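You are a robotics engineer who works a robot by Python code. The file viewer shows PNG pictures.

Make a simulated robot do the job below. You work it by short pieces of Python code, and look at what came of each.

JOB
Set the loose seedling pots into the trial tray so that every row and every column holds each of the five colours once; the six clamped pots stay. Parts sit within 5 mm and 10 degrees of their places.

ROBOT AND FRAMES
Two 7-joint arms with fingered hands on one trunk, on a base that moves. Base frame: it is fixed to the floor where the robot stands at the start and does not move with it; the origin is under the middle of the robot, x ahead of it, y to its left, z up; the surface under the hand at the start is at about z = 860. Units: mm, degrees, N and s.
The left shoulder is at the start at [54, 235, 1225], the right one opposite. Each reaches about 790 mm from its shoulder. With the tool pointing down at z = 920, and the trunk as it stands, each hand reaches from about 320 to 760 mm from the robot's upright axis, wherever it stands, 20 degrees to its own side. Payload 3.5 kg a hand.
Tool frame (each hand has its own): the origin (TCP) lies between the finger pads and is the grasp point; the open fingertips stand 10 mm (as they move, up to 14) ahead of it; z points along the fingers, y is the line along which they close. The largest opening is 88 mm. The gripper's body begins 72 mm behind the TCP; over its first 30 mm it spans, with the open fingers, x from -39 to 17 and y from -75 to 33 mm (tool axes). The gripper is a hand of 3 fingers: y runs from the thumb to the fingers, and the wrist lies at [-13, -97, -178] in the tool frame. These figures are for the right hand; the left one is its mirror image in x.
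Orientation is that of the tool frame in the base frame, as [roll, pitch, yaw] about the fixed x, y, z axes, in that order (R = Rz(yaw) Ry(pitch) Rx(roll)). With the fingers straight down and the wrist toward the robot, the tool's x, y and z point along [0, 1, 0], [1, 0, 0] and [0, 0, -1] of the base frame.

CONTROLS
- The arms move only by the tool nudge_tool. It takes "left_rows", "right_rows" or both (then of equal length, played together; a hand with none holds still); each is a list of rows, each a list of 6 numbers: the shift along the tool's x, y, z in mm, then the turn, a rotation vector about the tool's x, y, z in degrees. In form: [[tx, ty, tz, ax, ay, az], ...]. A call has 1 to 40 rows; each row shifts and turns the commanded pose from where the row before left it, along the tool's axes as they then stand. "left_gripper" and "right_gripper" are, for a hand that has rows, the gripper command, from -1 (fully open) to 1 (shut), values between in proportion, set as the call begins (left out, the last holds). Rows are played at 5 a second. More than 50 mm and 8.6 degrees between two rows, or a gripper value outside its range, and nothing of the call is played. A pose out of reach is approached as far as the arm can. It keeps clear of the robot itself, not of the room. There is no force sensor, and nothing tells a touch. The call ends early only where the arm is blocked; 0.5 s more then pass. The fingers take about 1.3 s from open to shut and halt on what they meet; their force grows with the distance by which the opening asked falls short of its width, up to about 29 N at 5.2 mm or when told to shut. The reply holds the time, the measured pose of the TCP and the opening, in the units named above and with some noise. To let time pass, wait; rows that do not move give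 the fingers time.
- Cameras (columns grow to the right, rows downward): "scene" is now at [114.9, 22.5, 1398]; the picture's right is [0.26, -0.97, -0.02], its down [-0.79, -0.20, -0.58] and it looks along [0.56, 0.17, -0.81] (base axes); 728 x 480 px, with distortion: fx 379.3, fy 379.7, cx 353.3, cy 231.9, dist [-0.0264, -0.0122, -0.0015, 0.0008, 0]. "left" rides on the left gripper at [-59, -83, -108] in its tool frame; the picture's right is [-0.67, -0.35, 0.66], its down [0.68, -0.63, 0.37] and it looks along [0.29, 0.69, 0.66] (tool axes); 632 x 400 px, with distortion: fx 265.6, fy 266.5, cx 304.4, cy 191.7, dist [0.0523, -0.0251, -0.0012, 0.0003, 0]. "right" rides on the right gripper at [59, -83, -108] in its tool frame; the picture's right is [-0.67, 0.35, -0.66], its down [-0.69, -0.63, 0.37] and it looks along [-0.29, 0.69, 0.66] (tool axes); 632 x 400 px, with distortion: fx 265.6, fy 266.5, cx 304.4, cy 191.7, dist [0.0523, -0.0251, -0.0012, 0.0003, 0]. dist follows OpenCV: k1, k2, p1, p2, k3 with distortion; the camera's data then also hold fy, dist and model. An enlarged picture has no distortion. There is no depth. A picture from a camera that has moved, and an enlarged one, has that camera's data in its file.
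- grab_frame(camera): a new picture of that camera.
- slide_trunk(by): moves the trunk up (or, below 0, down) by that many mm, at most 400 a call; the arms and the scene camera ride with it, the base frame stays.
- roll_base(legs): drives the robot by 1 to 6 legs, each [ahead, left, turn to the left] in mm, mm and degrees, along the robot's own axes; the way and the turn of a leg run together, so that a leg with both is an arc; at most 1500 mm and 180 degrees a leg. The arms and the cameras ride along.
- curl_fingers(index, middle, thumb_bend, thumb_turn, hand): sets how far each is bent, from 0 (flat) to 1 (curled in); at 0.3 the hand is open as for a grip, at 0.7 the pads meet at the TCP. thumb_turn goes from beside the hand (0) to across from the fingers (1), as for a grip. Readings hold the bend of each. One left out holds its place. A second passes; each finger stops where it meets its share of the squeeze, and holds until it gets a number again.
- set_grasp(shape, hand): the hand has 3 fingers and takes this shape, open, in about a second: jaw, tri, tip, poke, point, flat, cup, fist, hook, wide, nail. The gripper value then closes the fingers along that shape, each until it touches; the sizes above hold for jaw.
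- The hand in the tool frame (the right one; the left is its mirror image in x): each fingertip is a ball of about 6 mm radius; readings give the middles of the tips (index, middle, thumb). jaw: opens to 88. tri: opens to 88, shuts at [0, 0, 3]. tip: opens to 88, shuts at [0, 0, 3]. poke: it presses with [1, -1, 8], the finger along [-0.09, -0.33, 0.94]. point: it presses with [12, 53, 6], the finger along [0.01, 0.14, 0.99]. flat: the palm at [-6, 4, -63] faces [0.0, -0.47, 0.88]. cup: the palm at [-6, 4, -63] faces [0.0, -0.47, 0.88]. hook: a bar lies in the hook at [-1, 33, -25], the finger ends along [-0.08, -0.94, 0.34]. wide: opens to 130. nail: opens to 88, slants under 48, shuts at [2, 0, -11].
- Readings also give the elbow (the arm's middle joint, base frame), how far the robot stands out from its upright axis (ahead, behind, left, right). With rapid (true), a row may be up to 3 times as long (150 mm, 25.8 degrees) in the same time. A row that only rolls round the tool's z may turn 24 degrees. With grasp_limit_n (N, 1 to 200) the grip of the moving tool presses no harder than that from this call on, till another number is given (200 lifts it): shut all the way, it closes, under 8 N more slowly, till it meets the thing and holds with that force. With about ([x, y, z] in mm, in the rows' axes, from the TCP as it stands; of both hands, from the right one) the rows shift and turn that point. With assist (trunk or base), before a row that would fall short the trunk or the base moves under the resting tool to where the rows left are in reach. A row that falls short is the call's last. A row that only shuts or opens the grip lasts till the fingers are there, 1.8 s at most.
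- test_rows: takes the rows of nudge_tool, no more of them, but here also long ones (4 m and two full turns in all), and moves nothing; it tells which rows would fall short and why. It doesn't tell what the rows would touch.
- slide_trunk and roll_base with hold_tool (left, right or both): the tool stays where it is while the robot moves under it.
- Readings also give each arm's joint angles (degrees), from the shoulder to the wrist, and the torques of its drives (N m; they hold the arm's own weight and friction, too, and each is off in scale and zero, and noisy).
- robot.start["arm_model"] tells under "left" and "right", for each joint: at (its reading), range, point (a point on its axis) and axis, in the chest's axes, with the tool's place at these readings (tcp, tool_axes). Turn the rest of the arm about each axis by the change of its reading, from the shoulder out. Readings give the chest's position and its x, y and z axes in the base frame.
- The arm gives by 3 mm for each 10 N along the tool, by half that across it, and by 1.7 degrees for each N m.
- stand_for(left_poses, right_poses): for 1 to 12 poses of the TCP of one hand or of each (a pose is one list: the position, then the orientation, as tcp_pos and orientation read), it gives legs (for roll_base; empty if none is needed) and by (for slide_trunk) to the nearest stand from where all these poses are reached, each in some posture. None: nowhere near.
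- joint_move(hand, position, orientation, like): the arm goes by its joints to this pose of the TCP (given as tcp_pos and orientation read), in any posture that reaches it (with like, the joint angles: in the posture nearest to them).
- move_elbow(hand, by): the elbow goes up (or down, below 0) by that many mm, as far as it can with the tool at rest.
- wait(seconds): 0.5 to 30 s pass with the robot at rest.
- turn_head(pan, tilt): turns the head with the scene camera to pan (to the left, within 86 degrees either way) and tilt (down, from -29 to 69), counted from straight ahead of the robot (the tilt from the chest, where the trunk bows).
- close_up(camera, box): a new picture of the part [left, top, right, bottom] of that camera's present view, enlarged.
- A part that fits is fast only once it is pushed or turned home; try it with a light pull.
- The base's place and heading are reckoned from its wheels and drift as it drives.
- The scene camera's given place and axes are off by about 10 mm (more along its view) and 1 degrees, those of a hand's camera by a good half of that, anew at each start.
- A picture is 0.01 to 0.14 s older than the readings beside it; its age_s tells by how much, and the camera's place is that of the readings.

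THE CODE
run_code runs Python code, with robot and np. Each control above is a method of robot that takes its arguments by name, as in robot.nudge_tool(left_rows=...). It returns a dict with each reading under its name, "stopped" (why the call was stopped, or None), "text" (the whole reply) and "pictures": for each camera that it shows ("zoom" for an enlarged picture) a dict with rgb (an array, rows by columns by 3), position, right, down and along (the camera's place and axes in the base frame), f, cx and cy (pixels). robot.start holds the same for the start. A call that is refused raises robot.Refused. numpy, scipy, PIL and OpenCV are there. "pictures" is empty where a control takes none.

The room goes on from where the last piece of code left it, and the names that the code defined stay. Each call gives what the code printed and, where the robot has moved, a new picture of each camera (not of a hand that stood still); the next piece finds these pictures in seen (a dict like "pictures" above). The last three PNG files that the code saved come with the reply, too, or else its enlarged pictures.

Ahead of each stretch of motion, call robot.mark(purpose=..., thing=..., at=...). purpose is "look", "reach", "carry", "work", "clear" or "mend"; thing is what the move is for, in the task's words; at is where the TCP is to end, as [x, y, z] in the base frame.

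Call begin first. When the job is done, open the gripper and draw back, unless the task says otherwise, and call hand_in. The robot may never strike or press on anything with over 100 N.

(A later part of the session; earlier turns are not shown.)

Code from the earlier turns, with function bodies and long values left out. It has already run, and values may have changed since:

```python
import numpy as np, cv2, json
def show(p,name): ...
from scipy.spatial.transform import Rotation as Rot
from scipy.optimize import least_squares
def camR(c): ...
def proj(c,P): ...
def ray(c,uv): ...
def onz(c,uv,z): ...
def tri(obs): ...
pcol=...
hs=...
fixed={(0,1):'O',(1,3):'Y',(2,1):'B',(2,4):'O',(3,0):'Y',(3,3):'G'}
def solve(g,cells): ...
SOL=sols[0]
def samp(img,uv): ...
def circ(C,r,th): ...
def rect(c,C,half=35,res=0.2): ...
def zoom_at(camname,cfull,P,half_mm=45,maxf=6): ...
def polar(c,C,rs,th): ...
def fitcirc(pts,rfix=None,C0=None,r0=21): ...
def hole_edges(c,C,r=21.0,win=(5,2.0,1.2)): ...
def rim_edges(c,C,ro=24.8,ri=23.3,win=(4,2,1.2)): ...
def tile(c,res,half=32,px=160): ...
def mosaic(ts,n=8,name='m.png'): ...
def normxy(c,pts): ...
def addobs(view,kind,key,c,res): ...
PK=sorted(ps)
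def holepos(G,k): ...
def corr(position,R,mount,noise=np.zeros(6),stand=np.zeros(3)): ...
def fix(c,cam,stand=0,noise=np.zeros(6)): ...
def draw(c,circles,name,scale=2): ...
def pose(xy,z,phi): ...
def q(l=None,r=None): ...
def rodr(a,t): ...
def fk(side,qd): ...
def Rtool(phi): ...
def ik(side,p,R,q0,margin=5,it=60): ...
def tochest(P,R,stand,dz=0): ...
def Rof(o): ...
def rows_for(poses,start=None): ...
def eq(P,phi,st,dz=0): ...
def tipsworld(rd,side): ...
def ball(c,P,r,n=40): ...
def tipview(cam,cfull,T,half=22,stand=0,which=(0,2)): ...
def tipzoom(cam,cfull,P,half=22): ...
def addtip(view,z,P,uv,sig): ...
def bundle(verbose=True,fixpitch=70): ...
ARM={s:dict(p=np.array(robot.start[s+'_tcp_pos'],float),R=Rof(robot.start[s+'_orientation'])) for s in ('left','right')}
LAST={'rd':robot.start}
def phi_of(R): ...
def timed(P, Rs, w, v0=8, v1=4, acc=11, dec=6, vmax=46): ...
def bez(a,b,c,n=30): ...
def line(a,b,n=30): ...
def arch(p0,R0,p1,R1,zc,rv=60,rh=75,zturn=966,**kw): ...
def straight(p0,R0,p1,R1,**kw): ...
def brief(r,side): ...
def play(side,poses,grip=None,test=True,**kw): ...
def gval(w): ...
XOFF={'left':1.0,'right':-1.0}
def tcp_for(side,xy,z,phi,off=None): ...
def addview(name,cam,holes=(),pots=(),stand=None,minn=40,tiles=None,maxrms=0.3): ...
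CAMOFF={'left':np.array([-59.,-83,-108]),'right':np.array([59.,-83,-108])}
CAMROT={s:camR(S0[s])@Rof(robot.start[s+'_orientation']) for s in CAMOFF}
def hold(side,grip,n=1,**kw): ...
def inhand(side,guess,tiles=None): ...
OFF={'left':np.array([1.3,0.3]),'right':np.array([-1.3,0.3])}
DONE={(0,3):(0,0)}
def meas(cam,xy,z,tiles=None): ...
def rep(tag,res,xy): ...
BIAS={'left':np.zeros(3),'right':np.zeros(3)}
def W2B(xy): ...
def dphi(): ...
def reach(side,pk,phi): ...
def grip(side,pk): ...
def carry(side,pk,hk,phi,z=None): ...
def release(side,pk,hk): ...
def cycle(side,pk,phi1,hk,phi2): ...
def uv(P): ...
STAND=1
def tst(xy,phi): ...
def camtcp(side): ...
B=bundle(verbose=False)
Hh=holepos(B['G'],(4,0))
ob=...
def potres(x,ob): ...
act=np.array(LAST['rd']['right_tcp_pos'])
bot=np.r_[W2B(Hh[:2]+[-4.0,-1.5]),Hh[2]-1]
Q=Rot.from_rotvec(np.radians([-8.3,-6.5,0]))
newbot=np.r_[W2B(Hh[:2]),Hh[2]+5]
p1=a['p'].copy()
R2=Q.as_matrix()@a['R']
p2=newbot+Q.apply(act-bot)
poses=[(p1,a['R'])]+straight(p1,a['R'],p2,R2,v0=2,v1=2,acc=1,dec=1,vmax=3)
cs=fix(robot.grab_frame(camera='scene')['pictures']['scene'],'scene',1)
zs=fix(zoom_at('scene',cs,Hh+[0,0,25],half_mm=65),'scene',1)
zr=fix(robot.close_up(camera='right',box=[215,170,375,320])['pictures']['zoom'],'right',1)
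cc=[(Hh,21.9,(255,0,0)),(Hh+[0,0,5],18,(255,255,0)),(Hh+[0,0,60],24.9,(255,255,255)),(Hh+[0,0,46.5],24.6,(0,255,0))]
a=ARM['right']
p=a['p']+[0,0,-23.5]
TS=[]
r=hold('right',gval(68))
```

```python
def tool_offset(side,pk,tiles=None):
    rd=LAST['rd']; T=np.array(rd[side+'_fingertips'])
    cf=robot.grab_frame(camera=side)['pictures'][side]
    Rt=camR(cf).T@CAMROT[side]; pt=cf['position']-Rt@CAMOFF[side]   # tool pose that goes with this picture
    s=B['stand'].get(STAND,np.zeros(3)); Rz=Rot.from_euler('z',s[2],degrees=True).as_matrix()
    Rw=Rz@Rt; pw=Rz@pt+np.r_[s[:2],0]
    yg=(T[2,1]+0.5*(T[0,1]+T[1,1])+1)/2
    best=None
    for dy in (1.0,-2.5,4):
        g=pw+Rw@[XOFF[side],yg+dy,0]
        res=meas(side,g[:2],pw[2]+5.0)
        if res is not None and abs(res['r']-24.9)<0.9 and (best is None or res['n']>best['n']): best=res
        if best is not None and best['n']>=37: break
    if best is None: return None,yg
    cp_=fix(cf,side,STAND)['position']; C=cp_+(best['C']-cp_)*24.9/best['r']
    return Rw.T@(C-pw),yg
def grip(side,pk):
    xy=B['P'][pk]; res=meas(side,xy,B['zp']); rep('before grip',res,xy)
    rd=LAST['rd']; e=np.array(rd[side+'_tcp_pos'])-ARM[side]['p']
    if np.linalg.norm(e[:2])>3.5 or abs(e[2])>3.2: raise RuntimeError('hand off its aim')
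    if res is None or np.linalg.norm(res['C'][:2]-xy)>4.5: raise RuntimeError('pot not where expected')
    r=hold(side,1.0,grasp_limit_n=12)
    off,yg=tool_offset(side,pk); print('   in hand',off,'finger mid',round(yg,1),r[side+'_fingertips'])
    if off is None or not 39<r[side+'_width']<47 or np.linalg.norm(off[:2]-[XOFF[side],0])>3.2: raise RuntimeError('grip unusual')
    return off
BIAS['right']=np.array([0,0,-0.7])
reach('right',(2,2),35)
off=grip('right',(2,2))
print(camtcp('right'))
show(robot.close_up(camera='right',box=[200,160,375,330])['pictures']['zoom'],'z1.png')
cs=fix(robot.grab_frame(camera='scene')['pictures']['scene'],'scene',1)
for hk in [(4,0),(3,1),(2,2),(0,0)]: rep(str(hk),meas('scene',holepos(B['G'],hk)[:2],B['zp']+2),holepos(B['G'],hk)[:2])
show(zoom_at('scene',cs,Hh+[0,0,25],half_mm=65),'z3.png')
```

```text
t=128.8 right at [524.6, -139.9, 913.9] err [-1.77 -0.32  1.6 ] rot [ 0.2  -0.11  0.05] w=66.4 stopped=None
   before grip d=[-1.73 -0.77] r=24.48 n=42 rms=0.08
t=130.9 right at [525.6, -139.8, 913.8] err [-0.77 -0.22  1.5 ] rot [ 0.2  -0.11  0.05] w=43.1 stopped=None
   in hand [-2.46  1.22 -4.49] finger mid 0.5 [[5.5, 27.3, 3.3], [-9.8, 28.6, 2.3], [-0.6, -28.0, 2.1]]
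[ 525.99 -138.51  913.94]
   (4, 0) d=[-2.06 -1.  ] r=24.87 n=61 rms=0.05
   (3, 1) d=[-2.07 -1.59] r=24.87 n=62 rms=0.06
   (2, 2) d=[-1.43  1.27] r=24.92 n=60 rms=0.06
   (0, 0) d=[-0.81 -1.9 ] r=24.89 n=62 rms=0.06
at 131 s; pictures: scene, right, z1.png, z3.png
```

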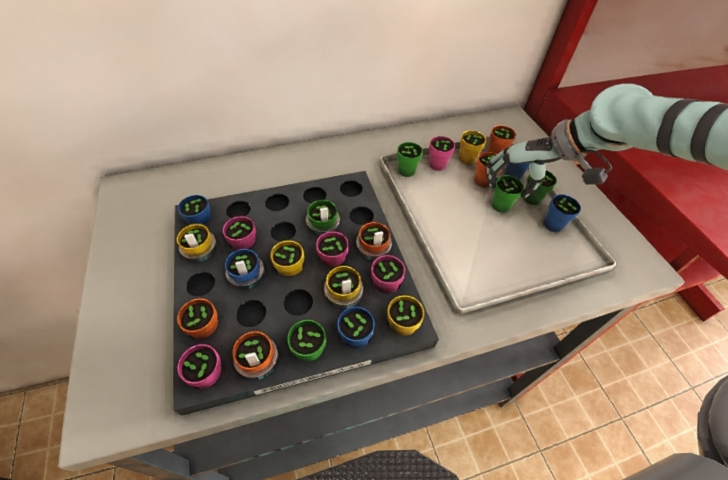

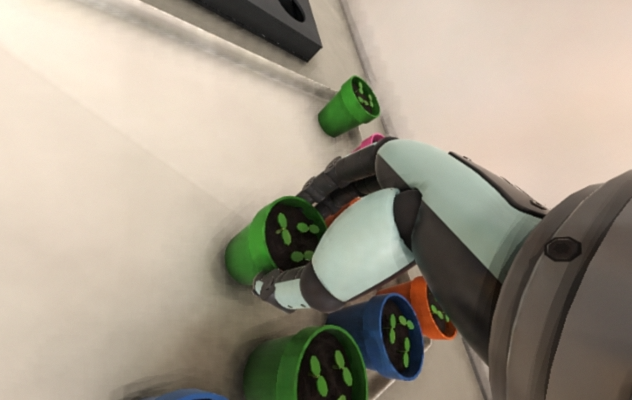

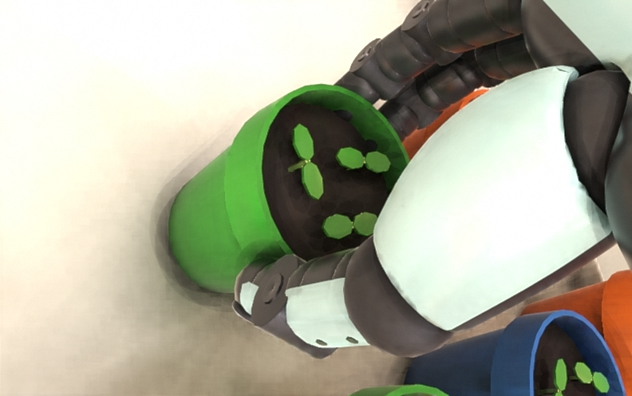

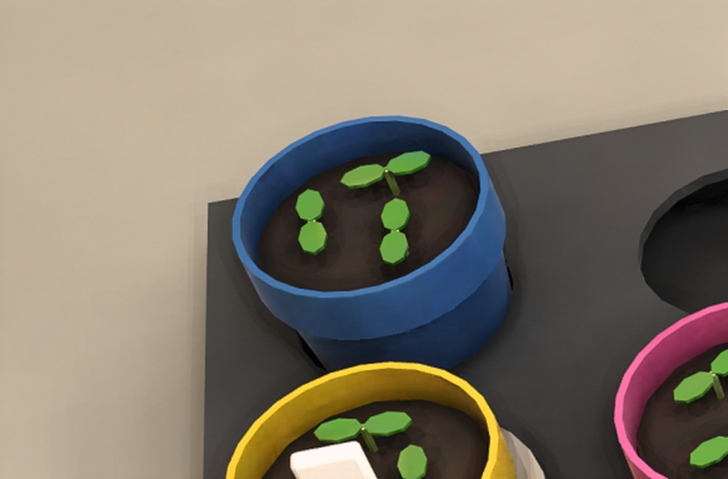

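```python
def grip2(side,pk):
    off=grip(side,pk); T=np.array(LAST['rd'][side+'_fingertips']); yg=(T[2,1]+0.5*(T[0,1]+T[1,1])+1)/2
    return off,yg
def place(side,pk,hk,phi,off,yg):
    keep=OFF[side].copy()
    OFF[side]=np.array([0.5*(off[0]+XOFF[side]),0.5*(off[1]+yg)-0.6])
    zg=LAST['rd'][side+'_tcp_pos'][2]
    z=0.5*(zg+(B['zp']+off[2]))+2-1.5
    try: carry(side,pk,hk,phi,z=z)
    finally: OFF[side]=keep
    release(side,pk,hk)
def cycle(side,pk,phi1,hk,phi2):
    print('==',pcol[pk],pk,'->',hk)
    assert pk not in DONE.values()
    reach(side,pk,phi1); off,yg=grip2(side,pk); place(side,pk,hk,phi2,off,yg)
    print('  ',LAST['rd'][side+'_joint angles'])
OFF['right']=np.array([-1.3,0.0])
TS=[]
place('right',(2,2),(2,0),35,off,0.5)
mosaic(TS,4)
```

```text
t=136.2 right at [579.9, 416.0, 917.1] err [-0.25  2.33  2.92] rot [ 0.06 -0.08  0.05] w=42.5 stopped=None
   seated d=[-0.78  1.15] r=24.65 n=36 rms=0.10
t=137.4 right at [579.8, 416.0, 916.8] err [-0.35  2.33  2.62] rot [ 0.06 -0.08  0.05] w=69.4 stopped=None
   released d=[-0.76  1.17] r=24.50 n=39 rms=0.07
   released, scene d=[ 0.86 -0.16] r=25.63 n=29 rms=0.30
at 137 s; pictures: scene, right, m.png
```

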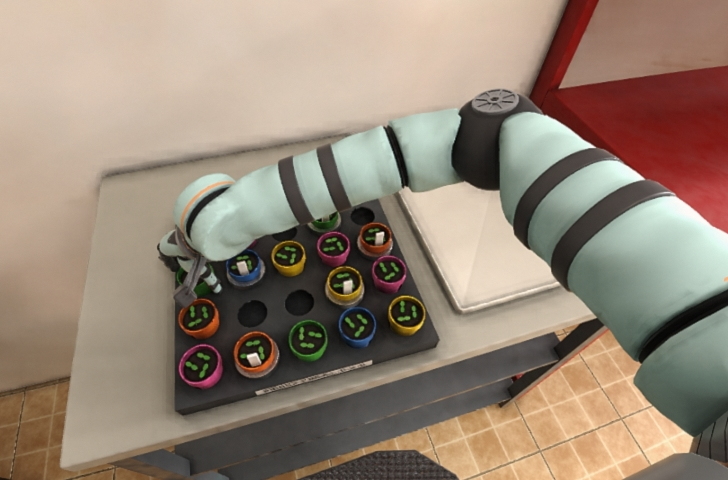

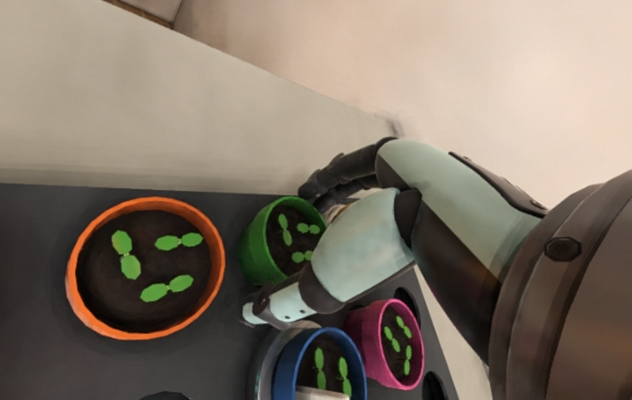

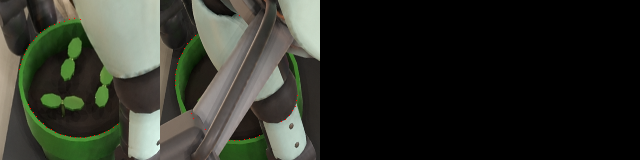

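```python
TS=[]
cycle('right',(2,3),35,(1,1),35)
cycle('right',(1,3),35,(1,2),35)
mosaic(TS,4)
```

```text
== G (2, 3) -> (1, 1)
t=142.4 right at [515.9, -207.5, 912.5] err [0.98 1.28 0.2 ] rot [ 0.2  -0.11  0.05] w=69.0 stopped=None
   before grip d=[-0.15 -0.34] r=24.61 n=39 rms=0.13
t=144.2 right at [515.9, -207.5, 912.5] err [0.98 1.28 0.2 ] rot [ 0.2  -0.11  0.05] w=42.1 stopped=None
   in hand [-3.38 -1.9  -6.5 ] finger mid -2.1 [[5.1, 24.6, 2.6], [-8.8, 25.0, 3.0], [0.1, -30.0, 2.6]]
t=149.8 right at [499.5, 361.0, 914.7] err [-1.26  1.55  2.17] rot [ 0.14 -0.03  0.05] w=40.8 stopped=None
   seated d=[-0.01  1.35] r=24.50 n=37 rms=0.12
t=150.9 right at [499.5, 360.8, 914.6] err [-1.26  1.35  2.07] rot [ 0.06 -0.08  0.05] w=69.1 stopped=None
   released d=[-0.83  0.89] r=24.75 n=38 rms=0.14
   released, scene d=[-0.41 -0.72] r=25.62 n=33 rms=0.26
   [66.7, 35.0, -74.6, 114.8, 59.4, -77.4, 77.7]
== B (1, 3) -> (1, 2)
t=155.8 right at [443.7, -196.0, 913.3] err [-2.14  1.46  1.  ] rot [ 0.14 -0.03  0.05] w=69.1 stopped=None
   before grip d=[-1.42 -0.29] r=24.38 n=38 rms=0.11
t=157.5 right at [443.8, -196.1, 913.4] err [-2.04  1.36  1.1 ] rot [ 0.2  -0.11  0.05] w=42.6 stopped=None
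   in hand [-4.37 -2.11 -4.82] finger mid -2.2 [[5.4, 25.1, 2.6], [-9.1, 26.6, 3.2], [0.1, -31.2, 2.5]]
Traceback (most recent call last):
  File "code42", line 4, in <module>
    cycle('right',(1,3),35,(1,2),35)
    ~~~~~^^^^^^^^^^^^^^^^^^^^^^^^^^^
  File "code41", line 16, in cycle
    reach(side,pk,phi1); off,yg=grip2(side,pk); place(side,pk,hk,phi2,off,yg)
                                ~~~~~^^^^^^^^^
  File "code41", line 3, in grip2
    off=grip(side,pk); T=np.array(LAST['rd'][side+'_fingertips']); yg=(T[2,1]+0.5*(T[0,1]+T[1,1])+1)/2
  File "code40", line 25, in grip
    if off is None or not 39<r[side+'_width']<47 or np.linalg.norm(off[:2]-[XOFF[side],0])>3.2: raise RuntimeError('grip unusual')
                                                                                                ^^^^^^^^^^^^^^^^^^^^^^^^^^^^^^^^^^
RuntimeError: grip unusual
at 158 s; pictures: scene, right, 1387_zoom.png, 1389_zoom.png, 1391_zoom.png
```

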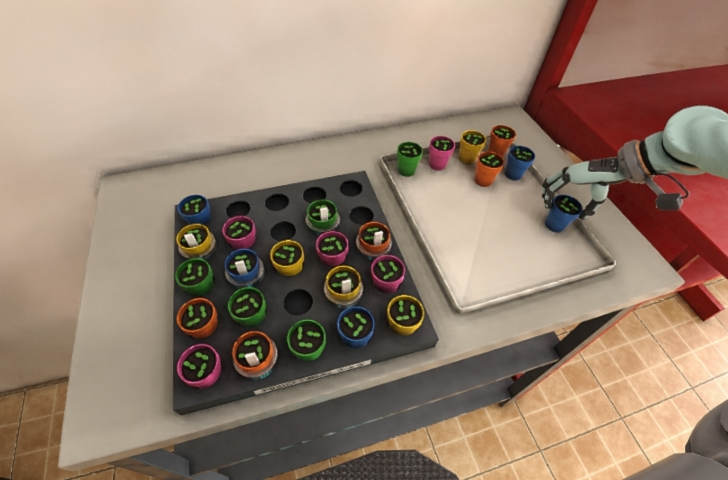

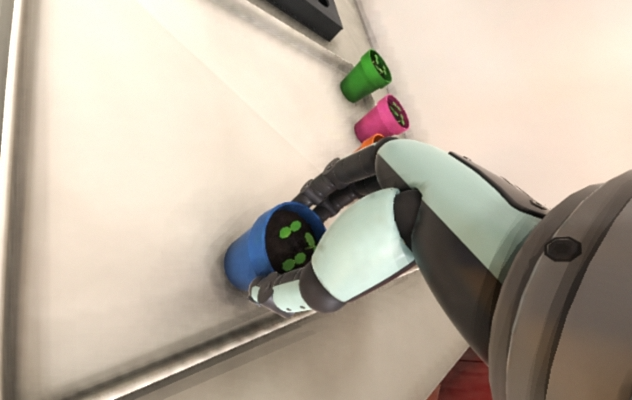

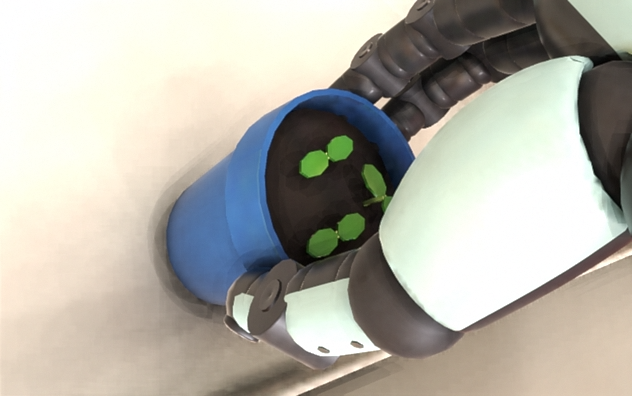

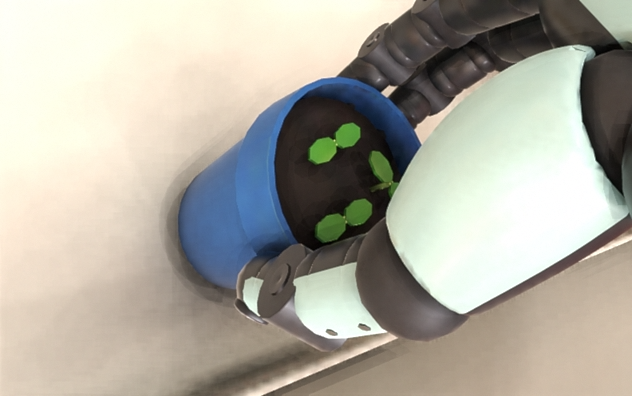

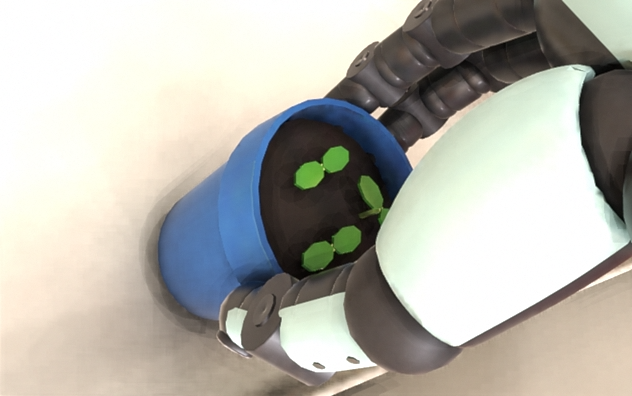

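```python
def place(side,pk,hk,phi,off,yg):
    keep=OFF[side].copy()
    OFF[side]=np.array([off[0]+0.6,0.5*(off[1]+yg)-0.3])
    zg=LAST['rd'][side+'_tcp_pos'][2]
    z=0.5*(zg+(B['zp']+off[2]))+2-1.5
    try: carry(side,pk,hk,phi,z=z)
    finally: OFF[side]=keep
    release(side,pk,hk)
BIAS['right']=np.array([0.7,-1.1,-0.7])
TS=[]
for hk in [(2,0),(1,1)]: rep(str(hk),meas('scene',holepos(B['G'],hk)[:2],B['zp']+2),holepos(B['G'],hk)[:2])
place('right',(1,3),(1,2),35,np.array([-4.37,-2.11,-4.82]),-2.2)
mosaic(TS,4)
```

```text
(2, 0) d=[0.34 0.92] r=24.88 n=62 rms=0.05
   (1, 1) d=[-0.68  0.2 ] r=24.91 n=62 rms=0.05
t=162.6 right at [487.9, 291.1, 916.8] err [0.08 0.37 2.98] rot [ 0.06 -0.08  0.05] w=40.6 stopped=None
   seated d=[ 0.74 -0.62] r=24.24 n=37 rms=0.23
t=163.9 right at [487.1, 291.2, 915.2] err [-0.72  0.47  1.38] rot [ 0.06 -0.08  0.05] w=69.2 stopped=None
   released d=[ 0.19 -2.69] r=24.96 n=38 rms=0.07
   released, scene d=[-0.18 -1.14] r=24.93 n=38 rms=0.05
at 164 s; pictures: scene, right, m.png
```

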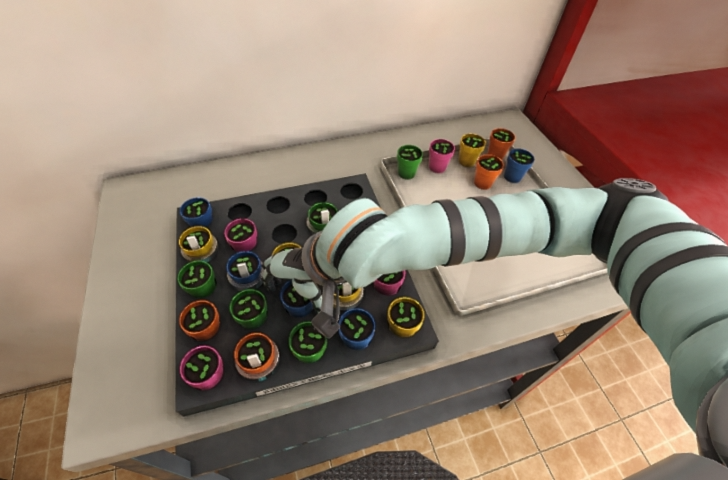

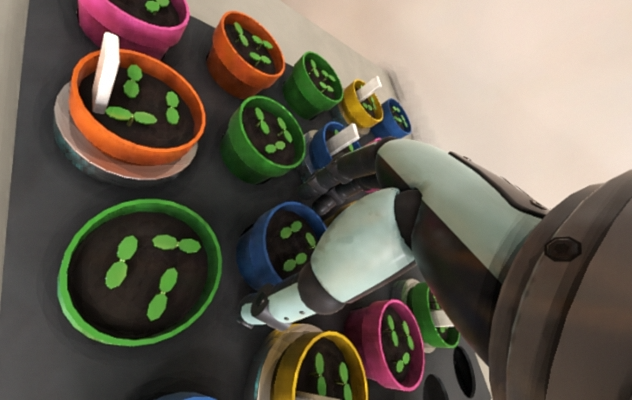

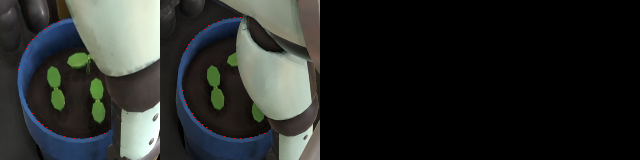

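```python
rd=LAST['rd']; cpn=np.array(rd['chest position']); cRn=np.array(rd['chest axes']).T
for n,xy in [(f'p{k}',B['P'][k]) for k in PK if k not in DONE.values()]+[(f'h{k}',holepos(B['G'],k)[:2]) for k in hs if k not in DONE]:
    s=n
    for phi in (-55,35):
        P=np.r_[W2B(xy),913]; qq,e=ik('right',cRn.T@(P-cpn),cRn.T@Rtool(phi),[60,50,-50,90,80,-80,60])
        s+=f'  {phi}: {np.round(qq).astype(int)} e={e:.0f}'
    print(s)
```

```text
p(3, 2)  -55: [ 48  64 -48  78  64 -83 100] e=0  35: [ 48  58 -32  44 122 -77 -42] e=0
p(3, 3)  -55: [ 46  66 -45  68  65 -73  86] e=0  35: [ 61  56 -50  15 143 -82 -61] e=10
p(4, 0)  -55: [ 62  42 -53  61  61 -92 107] e=0  35: [ 60  43 -37  40 109 -71 -31] e=0
p(4, 1)  -55: [ 60  47 -51  58  60 -84  97] e=0  35: [ 67  41 -38  15 119 -75 -50] e=3
p(4, 2)  -55: [ 59  50 -49  50  61 -75  85] e=0  35: [ 69  49 -72  15 154 -70 -60] e=24
p(4, 3)  -55: [ 62  49 -47  32  63 -63  66] e=0  35: [ 67  54 -76  15 159 -67 -66] e=50
h(3, 2)  -55: [  67   16  -61   75   75 -133  156] e=0  35: [ 58  36 -55  88  72 -67  34] e=0
h(3, 4)  -55: [  58   39  -58   93   74 -127  148] e=0  35: [ 48  53 -48  93  85 -62  16] e=0
h(4, 1)  -55: [ 86 -10 -67  15  66 -94 123] e=4  35: [ 69  17 -55  55  76 -61  19] e=0
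h(4, 2)  -55: [  74    9  -60   49   64 -111  134] e=0  35: [ 64  28 -53  65  80 -62  16] e=0
h(4, 3)  -55: [  68   22  -58   63   65 -114  134] e=0  35: [ 60  37 -50  70  85 -63  10] e=0
h(4, 4)  -55: [  64   32  -57   72   66 -112  131] e=0  35: [ 56  44 -46  71  92 -63   1] e=0
at 164 s; pictures: none, as the robot has not moved
```

```python
def grip(side,pk):
    xy=B['P'][pk]; res=meas(side,xy,B['zp']); rep('before grip',res,xy)
    rd=LAST['rd']; e=np.array(rd[side+'_tcp_pos'])-ARM[side]['p']
    if np.linalg.norm(e[:2])>3.8 or abs(e[2])>3.6: raise RuntimeError('hand off its aim')
    if res is None or np.linalg.norm(res['C'][:2]-xy)>4.5: raise RuntimeError('pot not where expected')
    r=hold(side,1.0,grasp_limit_n=12)
    off,yg=tool_offset(side,pk); print('   in hand',off,'finger mid',round(yg,1),r[side+'_fingertips'])
    if off is None or not 39<r[side+'_width']<47 or np.linalg.norm(off[:2]-[XOFF[side],0])>4.0 or abs(off[1]-yg)>2.5: raise RuntimeError('grip unusual')
    return off
TS=[]
cycle('right',(3,2),35,(3,2),35)
cycle('right',(4,0),35,(4,4),35)
mosaic(TS,4)
```

```text
== O (3, 2) -> (3, 2)
t=168.7 right at [596.0, -151.0, 914.4] err [0.03 1.12 2.1 ] rot [ 0.2  -0.11  0.05] w=68.5 stopped=None
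   before grip d=[-0.42  2.11] r=24.66 n=42 rms=0.11
t=170.2 right at [596.0, -151.0, 914.5] err [0.03 1.12 2.2 ] rot [ 0.2  -0.11  0.05] w=43.6 stopped=None
   in hand [-1.81 -1.45 -5.07] finger mid -0.7 [[4.8, 26.6, 3.1], [-10.0, 27.2, 2.9], [0.3, -29.3, 4.1]]
t=174.9 right at [624.8, 262.3, 916.5] err [-1.28 -0.46  2.26] rot [ 0.06 -0.08  0.05] w=41.5 stopped=None
   seated d=[ 0.74 -1.38] r=24.70 n=37 rms=0.08
t=176.3 right at [624.7, 262.3, 916.7] err [-1.38 -0.46  2.46] rot [ 0.06 -0.08  0.05] w=67.6 stopped=None
   released d=[-0.9  -1.68] r=24.74 n=40 rms=0.09
   released, scene d=[-0.65 -1.88] r=24.92 n=41 rms=0.05
   [65.8, 40.4, -66.0, 90.1, 74.2, -59.4, 39.2]
== G (4, 0) -> (4, 4)
t=180.0 right at [686.1, -24.8, 915.1] err [-1.56  0.48  2.8 ] rot [ 0.14 -0.03  0.05] w=67.7 stopped=None
   before grip d=[0.95 0.16] r=24.84 n=42 rms=0.12
t=181.5 right at [686.0, -25.0, 915.0] err [-1.66  0.28  2.7 ] rot [ 0.14 -0.03  0.05] w=43.8 stopped=None
   in hand [-1.48 -0.84 -3.93] finger mid 0.0 [[4.9, 28.7, 2.8], [-8.9, 27.7, 3.7], [0.0, -29.2, 2.2]]
t=185.0 right at [668.2, 114.4, 917.6] err [-1.13  2.61  2.54] rot [ 0.2  -0.11  0.05] w=41.6 stopped=None
   seated d=[-1.91  1.46] r=24.55 n=39 rms=0.10
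t=186.4 right at [668.9, 114.8, 916.3] err [-0.43  3.01  1.24] rot [ 0.14 -0.03  0.05] w=68.2 stopped=None
   released d=[-2.59 -0.02] r=24.62 n=42 rms=0.13
   released, scene d=[-1.03  0.35] r=24.87 n=62 rms=0.06
   [61.6, 48.8, -57.9, 73.5, 96.0, -55.6, 3.1]
at 186 s; pictures: scene, right, m.png
```

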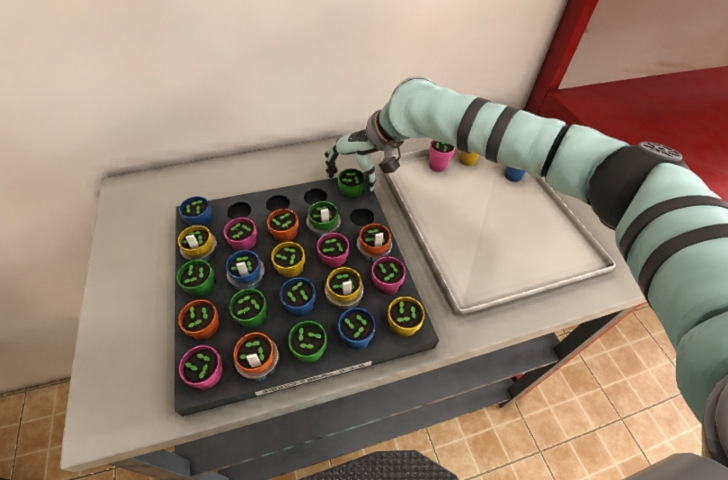

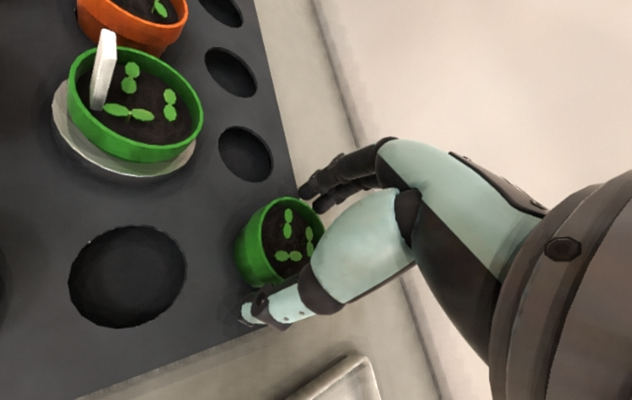

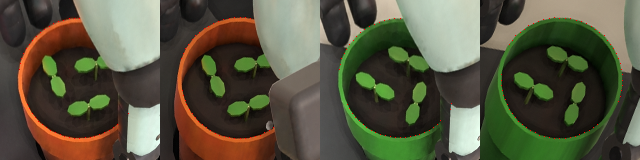

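```python
BIAS['right']=np.array([1.0,-1.1,-1.0])
TS=[]
cycle('right',(3,3),-55,(3,4),-55)
mosaic(TS,4)
```

```text
== B (3, 3) -> (3, 4)
t=190.8 right at [585.7, -220.6, 912.7] err [-1.08  0.91  0.7 ] rot [ 0.09 -0.3   0.05] w=68.3 stopped=None
   before grip d=[-1.68  2.9 ] r=24.71 n=41 rms=0.14
t=192.3 right at [586.0, -220.6, 912.9] err [-0.78  0.91  0.9 ] rot [ 0.09 -0.3   0.05] w=43.3 stopped=None
   in hand [-2.43 -0.88 -6.42] finger mid -1.1 [[4.9, 27.3, 2.6], [-10.4, 27.6, 4.1], [0.5, -30.7, 1.8]]
t=196.6 right at [602.3, 124.9, 914.5] err [-0.64  1.65  2.03] rot [ 0.14 -0.03  0.05] w=42.1 stopped=None
   seated d=[-0.01  1.06] r=24.59 n=38 rms=0.11
t=198.0 right at [602.5, 123.5, 916.3] err [-0.44  0.25  3.83] rot [ 0.14 -0.03  0.05] w=67.8 stopped=None
   released d=[-0.24  0.73] r=24.68 n=41 rms=0.15
   released, scene d=[ 0.74 -0.58] r=24.91 n=32 rms=0.06
   [73.6, 45.2, -78.5, 95.1, 82.7, -113.6, 153.3]
at 198 s; pictures: scene, right, m.png
```

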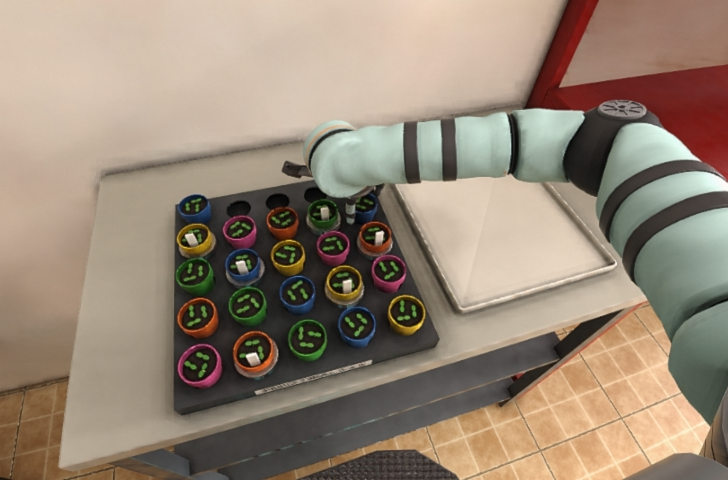

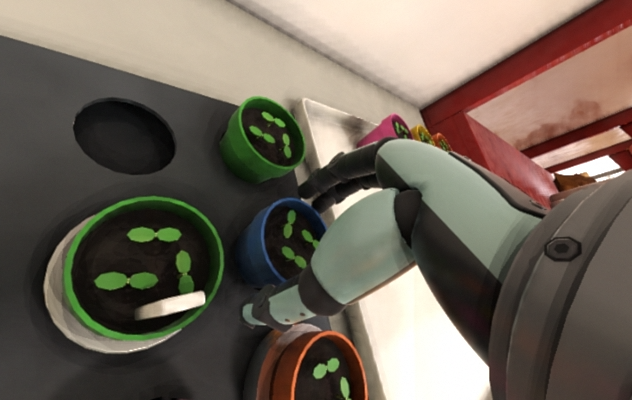

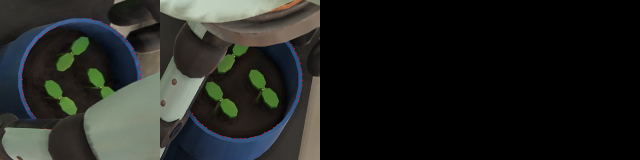

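```python
TS=[]
cycle('right',(4,1),-55,(4,2),-55)
cycle('right',(4,3),-55,(4,3),-55)
mosaic(TS,4)
```

```text
== P (4, 1) -> (4, 2)
t=201.0 right at [677.4, -93.8, 912.2] err [-1.1   0.88  0.2 ] rot [0.22 0.03 0.05] w=67.8 stopped=None
   before grip d=[-1.68  1.45] r=24.68 n=41 rms=0.11
t=202.6 right at [677.5, -93.6, 912.5] err [-1.    1.08  0.5 ] rot [0.22 0.03 0.05] w=42.9 stopped=None
   in hand [-2.5   0.52 -5.91] finger mid 0.4 [[5.1, 28.4, 2.7], [-8.0, 27.3, 2.3], [0.3, -28.1, 3.0]]
t=206.3 right at [695.1, 251.7, 914.3] err [-1.17  2.14  1.78] rot [ 0.14 -0.03 -0.15] w=42.6 stopped=None
   seated d=[-0.2   0.93] r=24.81 n=38 rms=0.12
t=207.6 right at [695.1, 251.9, 913.8] err [-1.17  2.34  1.28] rot [ 0.06 -0.08 -0.05] w=68.4 stopped=None
   released d=[-0.56  1.13] r=24.85 n=38 rms=0.06
   released, scene d=[ 0.86 -0.57] r=24.88 n=56 rms=0.05
   [81.6, 12.9, -75.9, 50.4, 78.4, -106.2, 138.6]
== O (4, 3) -> (4, 3)
t=212.3 right at [654.5, -233.0, 914.3] err [-1.41 -0.14  2.3 ] rot [ 0.3   0.09 -0.05] w=68.5 stopped=None
   before grip d=[-1.46  0.52] r=24.68 n=42 rms=0.06
t=214.0 right at [654.5, -232.8, 914.1] err [-1.41  0.06  2.1 ] rot [0.22 0.03 0.05] w=43.1 stopped=None
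   in hand [-1.01 -0.03 -4.68] finger mid 0.7 [[4.5, 28.1, 3.0], [-10.5, 28.3, 3.5], [0.3, -27.8, 3.1]]
t=218.1 right at [681.5, 181.9, 916.3] err [-0.99  2.13  2.36] rot [ 0.14 -0.03  0.05] w=42.8 stopped=None
   seated d=[-0.67  1.63] r=25.06 n=39 rms=0.09
t=220.1 right at [682.6, 179.8, 915.6] err [0.11 0.03 1.66] rot [ 0.14 -0.03  0.05] w=68.3 stopped=None
   released d=[-0.8   1.44] r=24.96 n=44 rms=0.13
   released, scene d=[ 0.35 -0.18] r=24.87 n=46 rms=0.08
   [78.0, 26.9, -76.1, 66.1, 78.8, -107.1, 140.1]
at 220 s; pictures: scene, right, m.png
```

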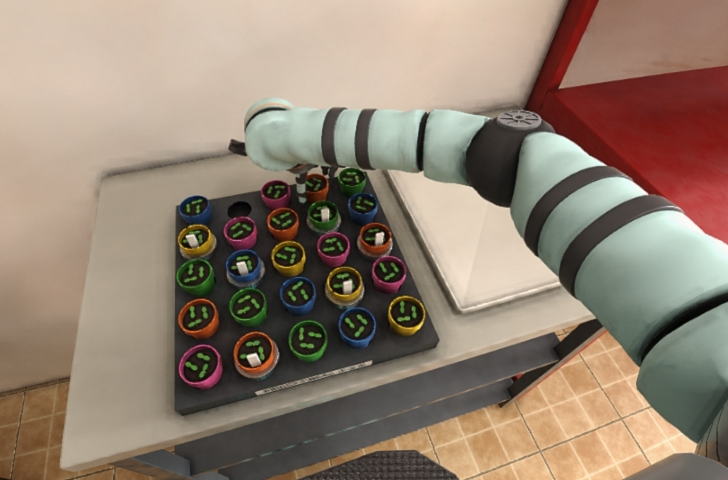

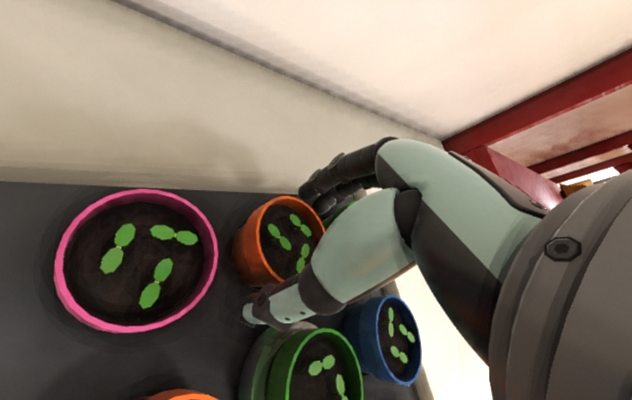

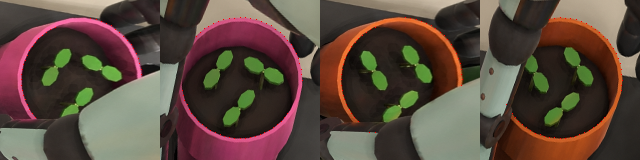

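```python
TS=[]
cycle('right',(4,2),-20,(4,1),35)
mosaic(TS,4)
```

```text
== Y (4, 2) -> (4, 1)
t=223.7 right at [666.0, -163.1, 912.4] err [-0.57  0.2   0.4 ] rot [ 0.06 -0.13 -0.15] w=68.3 stopped=None
   before grip d=[-0.    0.46] r=24.81 n=43 rms=0.10
t=225.9 right at [665.5, -163.0, 913.0] err [-1.07  0.3   1.  ] rot [ 0.06 -0.13 -0.15] w=41.6 stopped=None
   in hand [ 0.2  -0.95 -5.55] finger mid -0.8 [[4.7, 26.6, 3.7], [-9.2, 26.0, 2.5], [-0.5, -28.8, 2.6]]
t=230.8 right at [708.5, 318.4, 916.5] err [-0.31  1.2   3.55] rot [0.08 0.06 0.05] w=41.0 stopped=None
   seated d=[0.99 0.12] r=24.59 n=41 rms=0.13
t=232.2 right at [708.3, 318.1, 916.2] err [-0.51  0.9   3.25] rot [0.08 0.06 0.05] w=69.2 stopped=None
   released d=[ 0.27 -0.75] r=24.74 n=43 rms=0.08
   released, scene d=[-0.33 -0.97] r=24.81 n=41 rms=0.14
   [73.3, 20.7, -63.5, 56.7, 81.3, -56.4, 21.7]
at 232 s; pictures: scene, right, m.png
```

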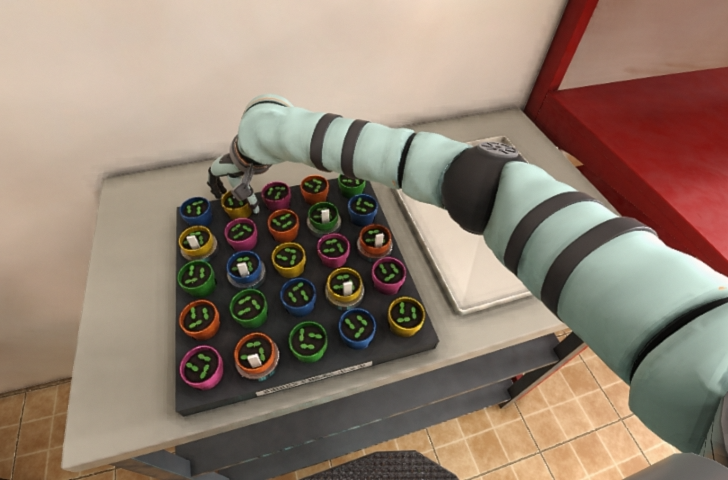

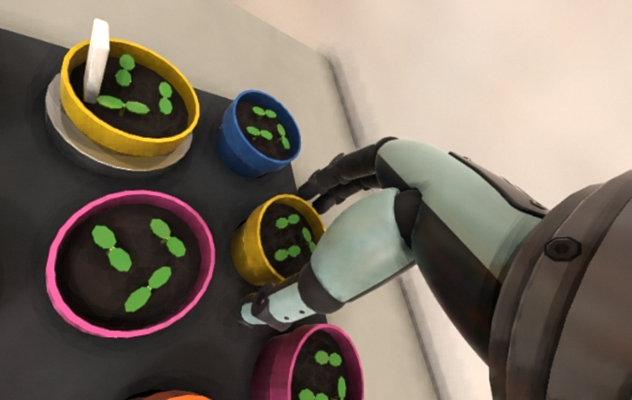

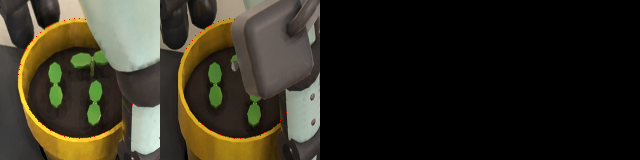

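```python
a=ARM['right']; pk_=np.array([530.,40.,1130.])
P=np.vstack([line(a['p'],np.r_[a['p'][:2],965]),bez(np.r_[a['p'][:2],965],np.r_[a['p'][:2],1080],pk_,60)[1:]])
s=np.r_[0,np.cumsum(np.linalg.norm(np.diff(P,axis=0),axis=1))]; w=np.clip((s-55)/(s[-1]-55),0,1)
robot.mark(purpose='clear',thing='trial tray',at=[float(v) for v in pk_])
r=play('right',timed(P,(a['R'],Rtool(10)),w),grip=-1)
TS=[]; D={}
for i in range(4,-1,-1):
    for j in range(5):
        xy=holepos(B['G'],(i,j))[:2]; res=meas('scene',xy,B['zp']+2,TS); D[(i,j)]=res
        rep(f"{(i,j)} {SOL[(i,j)]} {'clamped' if (i,j) in fixed else ''}",res,xy)
ref=np.mean([D[k]['C'][:2]-holepos(B['G'],k)[:2] for k in fixed if D[k] is not None],0); print('clamped mean',ref)
print('worst',max(np.linalg.norm(D[k]['C'][:2]-holepos(B['G'],k)[:2]-ref) for k in DONE if D[k] is not None),len(DONE))
mosaic(TS,5)
z=robot.close_up(camera='scene',box=[160,155,450,420])['pictures']['zoom']; draw(z,[],'z1.png')
```

```text
t=236.2 right at [529.9, 42.0, 1132.4] err [-0.1  2.   2.4] rot [ 0.07 -0.39  0.1 ] w=81.3 stopped=None
   (4, 0) B  d=[-1.9  -0.99] r=24.88 n=61 rms=0.06
   (4, 1) Y  d=[-0.38 -0.93] r=24.90 n=62 rms=0.06
   (4, 2) P  d=[ 1.   -0.63] r=24.89 n=60 rms=0.06
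   (4, 3) O  d=[ 0.3  -0.23] r=24.88 n=62 rms=0.06
   (4, 4) G  d=[-1.05  0.35] r=24.88 n=62 rms=0.06
   (3, 0) Y clamped d=[-0.16 -0.48] r=24.90 n=62 rms=0.06
   (3, 1) P  d=[-2.   -1.63] r=24.91 n=62 rms=0.07
   (3, 2) O  d=[-0.66 -1.87] r=24.91 n=61 rms=0.06
   (3, 3) G clamped d=[-0.3  -0.52] r=24.90 n=60 rms=0.06
   (3, 4) B  d=[ 0.8  -0.64] r=24.90 n=62 rms=0.06
   (2, 0) G  d=[0.36 0.93] r=24.90 n=62 rms=0.06
   (2, 1) B clamped d=[-0.23 -0.43] r=24.92 n=62 rms=0.06
   (2, 2) Y  d=[-1.44  1.26] r=24.93 n=60 rms=0.05
   (2, 3) P  d=[-1.9  -0.12] r=24.92 n=62 rms=0.06
   (2, 4) O clamped d=[-0.46 -0.45] r=24.93 n=62 rms=0.06
   (1, 0) O  d=[-1.3  -1.49] r=24.90 n=62 rms=0.06
   (1, 1) G  d=[-0.7   0.16] r=24.91 n=62 rms=0.05
   (1, 2) B  d=[-0.27 -1.15] r=24.93 n=61 rms=0.06
   (1, 3) Y clamped d=[-0.34 -0.46] r=24.92 n=61 rms=0.06
   (1, 4) P  d=[ 1.17 -0.26] r=24.92 n=62 rms=0.06
   (0, 0) P  d=[-0.84 -1.91] r=24.92 n=62 rms=0.06
   (0, 1) O clamped d=[-0.29 -0.39] r=24.92 n=62 rms=0.06
   (0, 2) G  d=[-1.83 -0.85] r=24.89 n=62 rms=0.05
   (0, 3) B  d=[0.19 0.26] r=24.90 n=62 rms=0.05
   (0, 4) Y  d=[-1.11 -1.07] r=24.91 n=62 rms=0.06
clamped mean [-0.3  -0.45]
worst 2.064933782865149 19
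at 240 s; pictures: scene, right, m.png, z1.png
```

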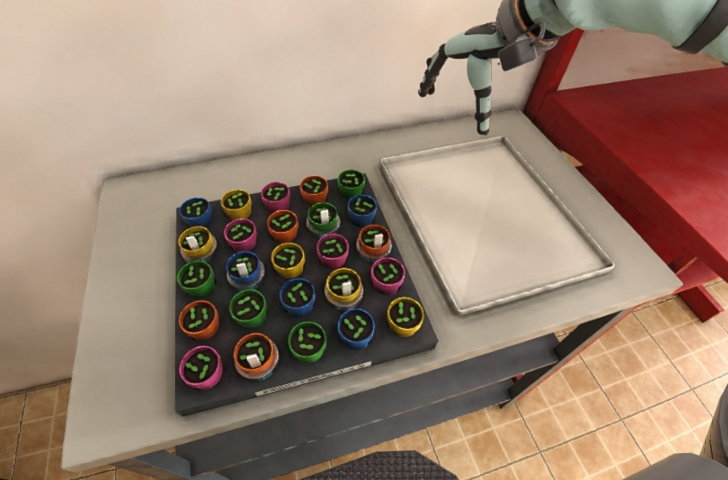

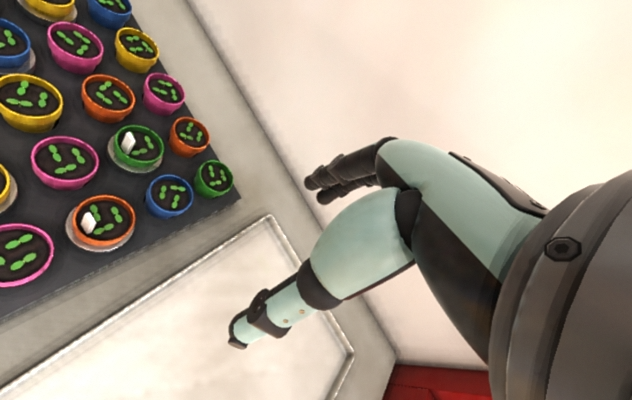

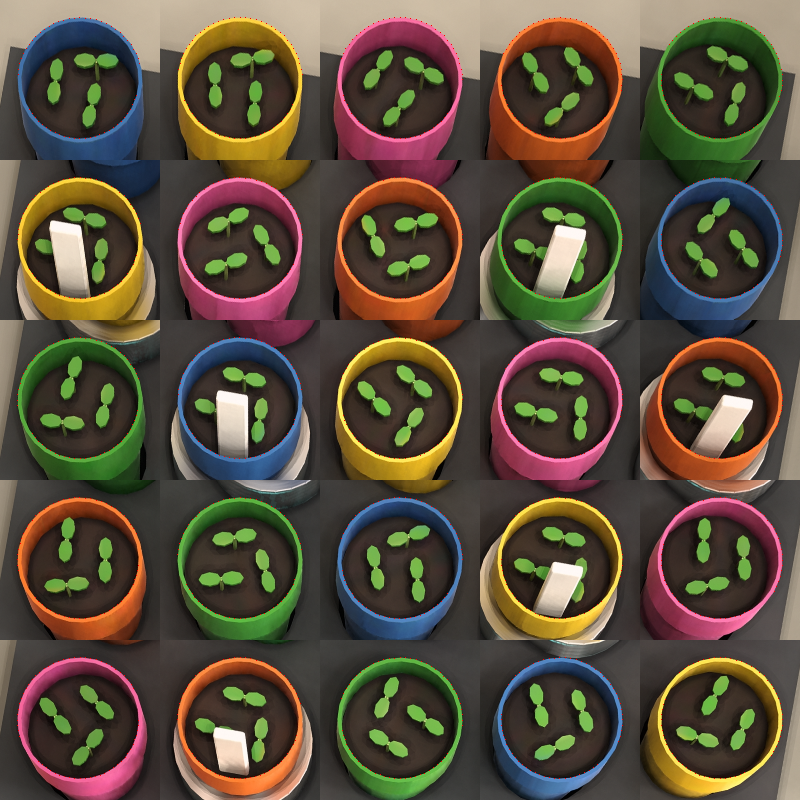

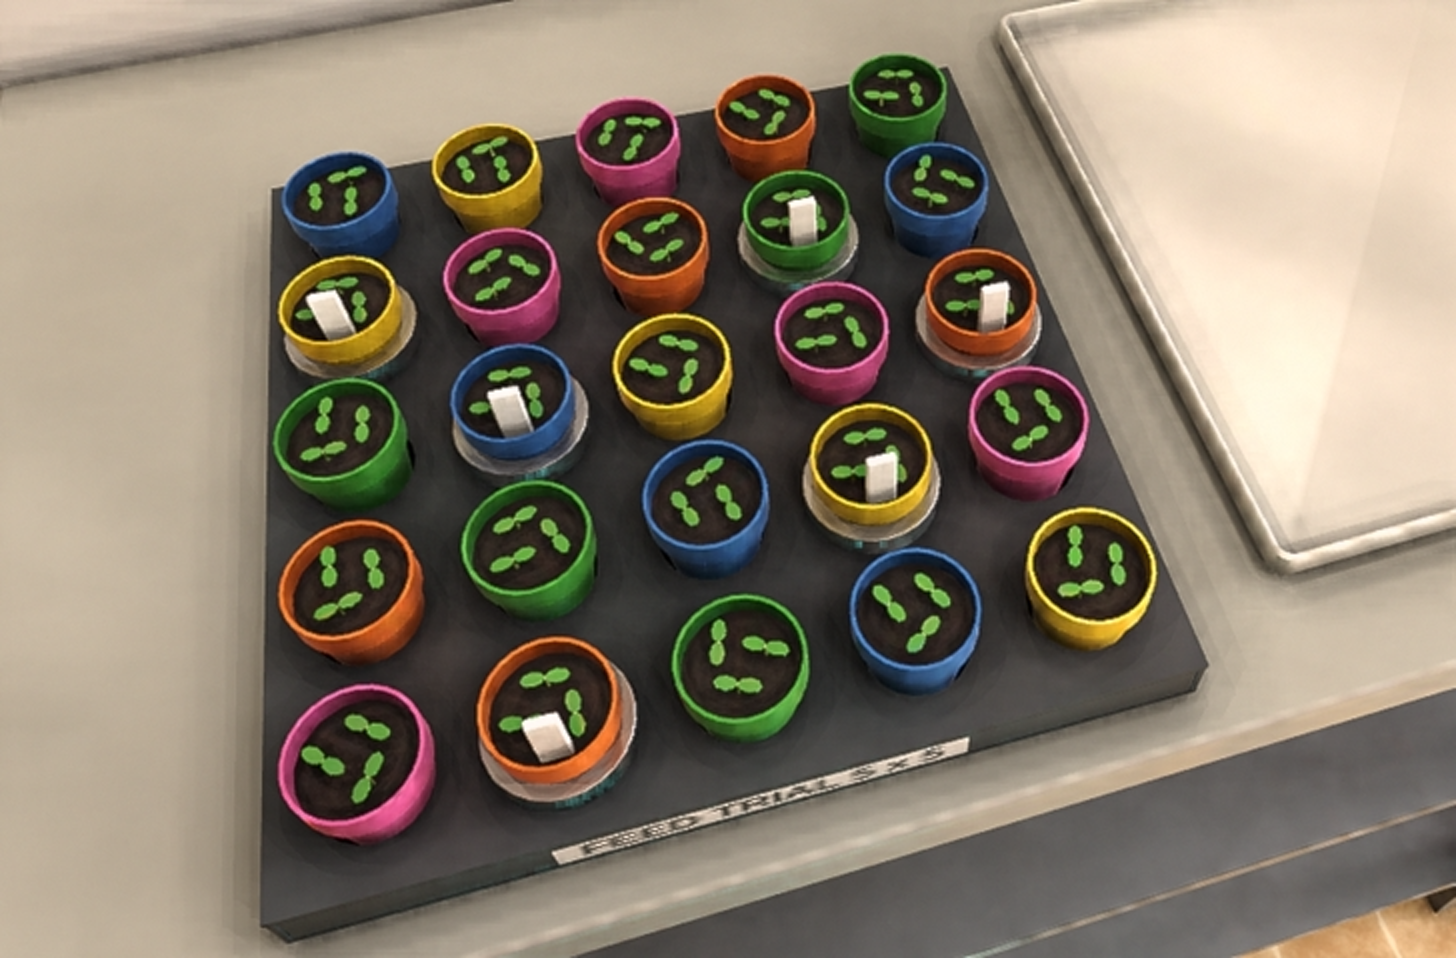

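Request:
hand_in()

```text
Handed in.
```

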